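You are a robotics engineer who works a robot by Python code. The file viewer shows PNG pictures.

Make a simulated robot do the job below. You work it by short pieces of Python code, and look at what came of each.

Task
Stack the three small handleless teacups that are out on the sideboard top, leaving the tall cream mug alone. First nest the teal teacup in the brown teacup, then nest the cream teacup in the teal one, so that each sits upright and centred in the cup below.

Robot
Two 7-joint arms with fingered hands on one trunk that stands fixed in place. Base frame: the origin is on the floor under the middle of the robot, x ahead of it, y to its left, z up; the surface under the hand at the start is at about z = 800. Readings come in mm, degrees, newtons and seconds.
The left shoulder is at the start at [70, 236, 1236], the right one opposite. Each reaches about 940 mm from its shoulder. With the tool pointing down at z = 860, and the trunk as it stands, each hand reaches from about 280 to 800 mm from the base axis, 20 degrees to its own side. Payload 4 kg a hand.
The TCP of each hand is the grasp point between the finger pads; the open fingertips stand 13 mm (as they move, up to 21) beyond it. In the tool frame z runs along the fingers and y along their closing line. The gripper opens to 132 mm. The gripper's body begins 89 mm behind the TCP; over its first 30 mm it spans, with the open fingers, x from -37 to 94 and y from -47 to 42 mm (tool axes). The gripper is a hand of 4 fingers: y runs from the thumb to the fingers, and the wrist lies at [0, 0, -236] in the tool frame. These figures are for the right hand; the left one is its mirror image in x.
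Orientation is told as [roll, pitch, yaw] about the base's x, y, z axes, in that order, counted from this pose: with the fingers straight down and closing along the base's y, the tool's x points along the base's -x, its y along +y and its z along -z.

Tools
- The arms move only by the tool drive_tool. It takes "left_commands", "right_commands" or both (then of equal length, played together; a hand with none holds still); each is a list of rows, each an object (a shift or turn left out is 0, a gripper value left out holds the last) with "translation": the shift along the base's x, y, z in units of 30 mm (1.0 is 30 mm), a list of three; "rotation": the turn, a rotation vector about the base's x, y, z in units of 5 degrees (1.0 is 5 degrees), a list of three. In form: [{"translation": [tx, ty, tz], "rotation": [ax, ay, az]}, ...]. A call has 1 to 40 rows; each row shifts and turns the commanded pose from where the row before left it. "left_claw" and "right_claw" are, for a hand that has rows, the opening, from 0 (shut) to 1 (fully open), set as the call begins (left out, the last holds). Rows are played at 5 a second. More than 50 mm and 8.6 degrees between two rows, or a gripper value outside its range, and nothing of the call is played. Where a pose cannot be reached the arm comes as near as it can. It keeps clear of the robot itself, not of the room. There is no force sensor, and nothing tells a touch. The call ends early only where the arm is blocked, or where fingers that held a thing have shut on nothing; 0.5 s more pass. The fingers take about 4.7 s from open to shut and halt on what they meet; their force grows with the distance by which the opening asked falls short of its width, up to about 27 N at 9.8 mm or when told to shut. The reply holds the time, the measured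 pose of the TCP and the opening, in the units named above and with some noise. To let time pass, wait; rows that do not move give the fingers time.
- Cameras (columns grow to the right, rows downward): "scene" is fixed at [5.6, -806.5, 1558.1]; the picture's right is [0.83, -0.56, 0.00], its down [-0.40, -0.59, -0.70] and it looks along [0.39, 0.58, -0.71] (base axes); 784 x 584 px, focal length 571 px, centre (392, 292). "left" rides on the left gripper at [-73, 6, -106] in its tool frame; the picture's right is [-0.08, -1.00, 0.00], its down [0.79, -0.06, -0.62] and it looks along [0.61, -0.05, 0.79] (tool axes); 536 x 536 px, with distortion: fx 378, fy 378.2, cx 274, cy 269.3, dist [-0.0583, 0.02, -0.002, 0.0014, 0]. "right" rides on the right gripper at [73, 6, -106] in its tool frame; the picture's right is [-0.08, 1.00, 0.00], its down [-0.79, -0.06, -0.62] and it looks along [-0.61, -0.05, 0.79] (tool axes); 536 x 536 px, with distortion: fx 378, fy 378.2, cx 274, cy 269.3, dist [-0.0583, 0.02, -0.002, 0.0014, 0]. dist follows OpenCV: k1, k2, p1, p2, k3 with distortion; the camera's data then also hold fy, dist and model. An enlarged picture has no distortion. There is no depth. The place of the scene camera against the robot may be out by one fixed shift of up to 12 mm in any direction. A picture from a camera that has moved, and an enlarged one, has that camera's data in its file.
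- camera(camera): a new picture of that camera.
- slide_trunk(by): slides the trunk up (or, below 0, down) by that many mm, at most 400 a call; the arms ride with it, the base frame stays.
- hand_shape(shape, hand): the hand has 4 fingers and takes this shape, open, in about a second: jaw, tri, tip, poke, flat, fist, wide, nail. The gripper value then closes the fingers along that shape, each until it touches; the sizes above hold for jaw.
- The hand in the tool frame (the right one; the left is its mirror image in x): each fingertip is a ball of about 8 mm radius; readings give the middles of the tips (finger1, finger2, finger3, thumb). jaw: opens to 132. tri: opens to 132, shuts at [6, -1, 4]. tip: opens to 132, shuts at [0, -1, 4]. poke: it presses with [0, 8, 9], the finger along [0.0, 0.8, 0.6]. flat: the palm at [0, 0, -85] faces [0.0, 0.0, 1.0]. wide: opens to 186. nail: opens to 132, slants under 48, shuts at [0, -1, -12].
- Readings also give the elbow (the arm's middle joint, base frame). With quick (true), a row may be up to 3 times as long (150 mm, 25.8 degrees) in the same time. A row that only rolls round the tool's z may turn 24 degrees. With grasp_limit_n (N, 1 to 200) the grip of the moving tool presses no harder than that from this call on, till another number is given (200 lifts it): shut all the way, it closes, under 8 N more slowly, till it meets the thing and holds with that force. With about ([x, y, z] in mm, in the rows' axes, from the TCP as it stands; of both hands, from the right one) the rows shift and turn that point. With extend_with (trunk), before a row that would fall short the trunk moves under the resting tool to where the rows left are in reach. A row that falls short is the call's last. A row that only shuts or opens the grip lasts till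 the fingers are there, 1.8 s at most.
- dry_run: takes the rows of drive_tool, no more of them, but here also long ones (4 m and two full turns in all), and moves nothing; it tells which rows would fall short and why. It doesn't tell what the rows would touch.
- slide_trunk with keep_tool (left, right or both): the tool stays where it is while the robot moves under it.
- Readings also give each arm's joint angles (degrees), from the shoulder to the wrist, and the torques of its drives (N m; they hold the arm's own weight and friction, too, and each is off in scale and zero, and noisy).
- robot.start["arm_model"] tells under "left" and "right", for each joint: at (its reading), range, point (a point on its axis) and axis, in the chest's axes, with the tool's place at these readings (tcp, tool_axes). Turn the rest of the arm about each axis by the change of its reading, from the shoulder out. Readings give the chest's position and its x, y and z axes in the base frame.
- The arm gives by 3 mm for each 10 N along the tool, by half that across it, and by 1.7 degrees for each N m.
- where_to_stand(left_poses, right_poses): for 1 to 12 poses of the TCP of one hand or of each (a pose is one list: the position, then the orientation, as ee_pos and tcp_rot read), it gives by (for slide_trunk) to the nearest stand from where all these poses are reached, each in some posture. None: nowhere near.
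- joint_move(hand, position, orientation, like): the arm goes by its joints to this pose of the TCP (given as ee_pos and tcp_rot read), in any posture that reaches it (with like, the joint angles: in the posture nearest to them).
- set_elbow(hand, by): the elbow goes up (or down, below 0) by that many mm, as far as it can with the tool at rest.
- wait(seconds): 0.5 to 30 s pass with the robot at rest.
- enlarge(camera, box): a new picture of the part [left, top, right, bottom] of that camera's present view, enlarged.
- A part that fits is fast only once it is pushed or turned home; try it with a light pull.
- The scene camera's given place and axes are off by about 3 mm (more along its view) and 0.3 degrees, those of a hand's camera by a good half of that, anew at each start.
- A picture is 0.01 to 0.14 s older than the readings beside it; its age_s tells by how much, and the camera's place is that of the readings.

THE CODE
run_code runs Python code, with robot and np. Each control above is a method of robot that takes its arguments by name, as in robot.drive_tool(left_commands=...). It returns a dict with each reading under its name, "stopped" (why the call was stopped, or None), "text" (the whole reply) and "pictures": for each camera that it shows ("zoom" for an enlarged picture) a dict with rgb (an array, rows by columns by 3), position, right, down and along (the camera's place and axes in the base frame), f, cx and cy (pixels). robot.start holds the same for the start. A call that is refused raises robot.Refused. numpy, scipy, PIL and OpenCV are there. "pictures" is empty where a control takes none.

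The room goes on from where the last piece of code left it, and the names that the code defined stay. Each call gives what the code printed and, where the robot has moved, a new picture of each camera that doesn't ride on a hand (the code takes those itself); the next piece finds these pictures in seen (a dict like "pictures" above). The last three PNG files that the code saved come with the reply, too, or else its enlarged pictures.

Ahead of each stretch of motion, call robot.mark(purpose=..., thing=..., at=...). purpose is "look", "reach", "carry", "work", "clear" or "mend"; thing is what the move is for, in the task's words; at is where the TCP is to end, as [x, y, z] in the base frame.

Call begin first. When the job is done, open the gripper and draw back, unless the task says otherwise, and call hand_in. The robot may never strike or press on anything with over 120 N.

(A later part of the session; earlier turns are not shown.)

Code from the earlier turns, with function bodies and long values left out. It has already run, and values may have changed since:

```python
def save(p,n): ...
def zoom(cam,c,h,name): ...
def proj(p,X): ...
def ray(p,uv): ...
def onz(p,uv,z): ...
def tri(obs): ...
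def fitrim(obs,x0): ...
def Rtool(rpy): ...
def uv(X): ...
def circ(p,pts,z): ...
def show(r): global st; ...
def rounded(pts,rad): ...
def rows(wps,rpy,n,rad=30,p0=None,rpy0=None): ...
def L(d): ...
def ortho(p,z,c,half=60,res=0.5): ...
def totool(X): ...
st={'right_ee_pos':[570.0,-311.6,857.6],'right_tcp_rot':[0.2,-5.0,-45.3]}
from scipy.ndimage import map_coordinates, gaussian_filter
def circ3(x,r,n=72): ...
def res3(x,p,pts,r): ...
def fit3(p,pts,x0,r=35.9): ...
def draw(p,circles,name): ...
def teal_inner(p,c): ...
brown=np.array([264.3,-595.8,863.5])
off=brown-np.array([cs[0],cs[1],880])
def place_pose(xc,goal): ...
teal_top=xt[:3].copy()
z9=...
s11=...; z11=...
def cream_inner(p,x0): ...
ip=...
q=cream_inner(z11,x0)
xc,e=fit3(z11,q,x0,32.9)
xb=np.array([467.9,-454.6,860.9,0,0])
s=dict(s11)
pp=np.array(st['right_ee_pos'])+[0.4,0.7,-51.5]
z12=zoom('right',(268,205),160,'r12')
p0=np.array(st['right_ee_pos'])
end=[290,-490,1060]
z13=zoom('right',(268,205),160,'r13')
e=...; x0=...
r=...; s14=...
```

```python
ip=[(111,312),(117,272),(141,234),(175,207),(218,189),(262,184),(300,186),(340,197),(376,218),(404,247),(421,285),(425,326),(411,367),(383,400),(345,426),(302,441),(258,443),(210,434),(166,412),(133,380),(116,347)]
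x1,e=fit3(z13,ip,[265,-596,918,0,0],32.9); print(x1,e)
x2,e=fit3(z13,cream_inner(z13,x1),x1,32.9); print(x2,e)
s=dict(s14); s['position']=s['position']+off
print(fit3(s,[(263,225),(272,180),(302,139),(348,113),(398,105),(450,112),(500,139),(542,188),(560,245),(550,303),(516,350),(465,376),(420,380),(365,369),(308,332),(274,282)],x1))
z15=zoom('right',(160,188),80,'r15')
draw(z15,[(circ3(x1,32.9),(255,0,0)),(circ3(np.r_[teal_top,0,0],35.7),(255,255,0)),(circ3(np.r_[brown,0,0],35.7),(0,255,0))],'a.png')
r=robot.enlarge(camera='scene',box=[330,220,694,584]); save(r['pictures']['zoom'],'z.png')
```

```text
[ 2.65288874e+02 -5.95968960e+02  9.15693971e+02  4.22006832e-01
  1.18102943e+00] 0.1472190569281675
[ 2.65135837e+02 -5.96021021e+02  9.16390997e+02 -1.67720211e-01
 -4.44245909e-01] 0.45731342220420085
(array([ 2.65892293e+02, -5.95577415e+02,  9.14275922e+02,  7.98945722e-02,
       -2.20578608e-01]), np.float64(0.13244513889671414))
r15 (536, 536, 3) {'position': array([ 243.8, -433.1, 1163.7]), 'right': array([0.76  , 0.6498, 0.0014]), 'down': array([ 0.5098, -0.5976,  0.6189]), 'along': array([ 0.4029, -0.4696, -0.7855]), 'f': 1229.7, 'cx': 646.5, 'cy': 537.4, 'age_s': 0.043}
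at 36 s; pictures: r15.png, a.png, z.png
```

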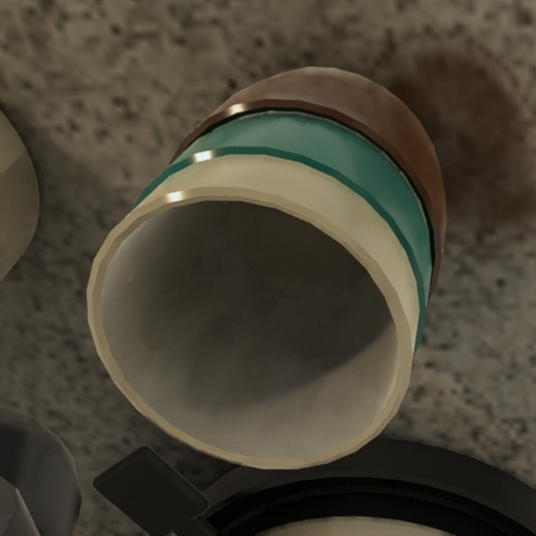

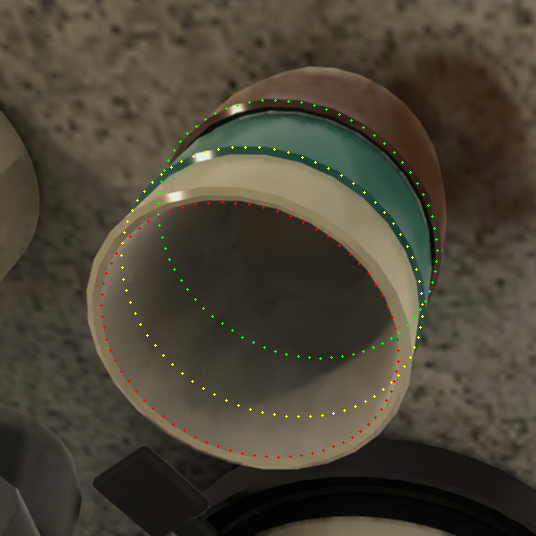

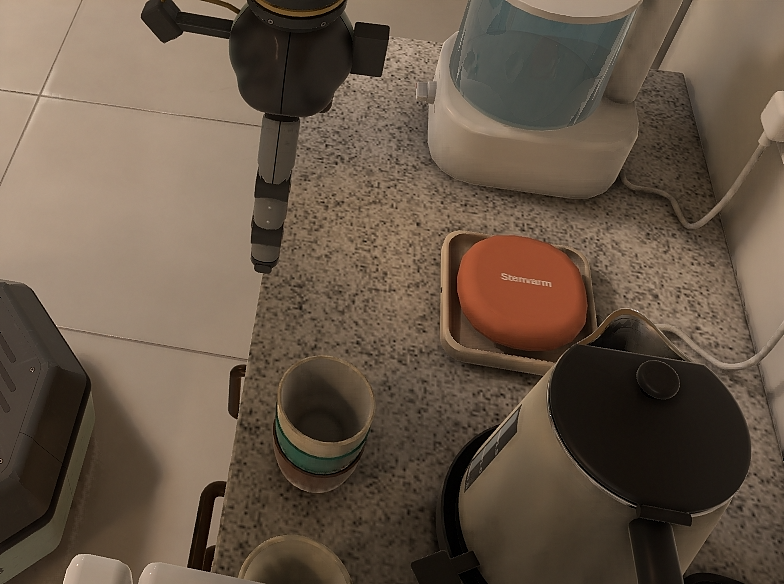

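Request:
hand_in()

```text
Handed in.
```

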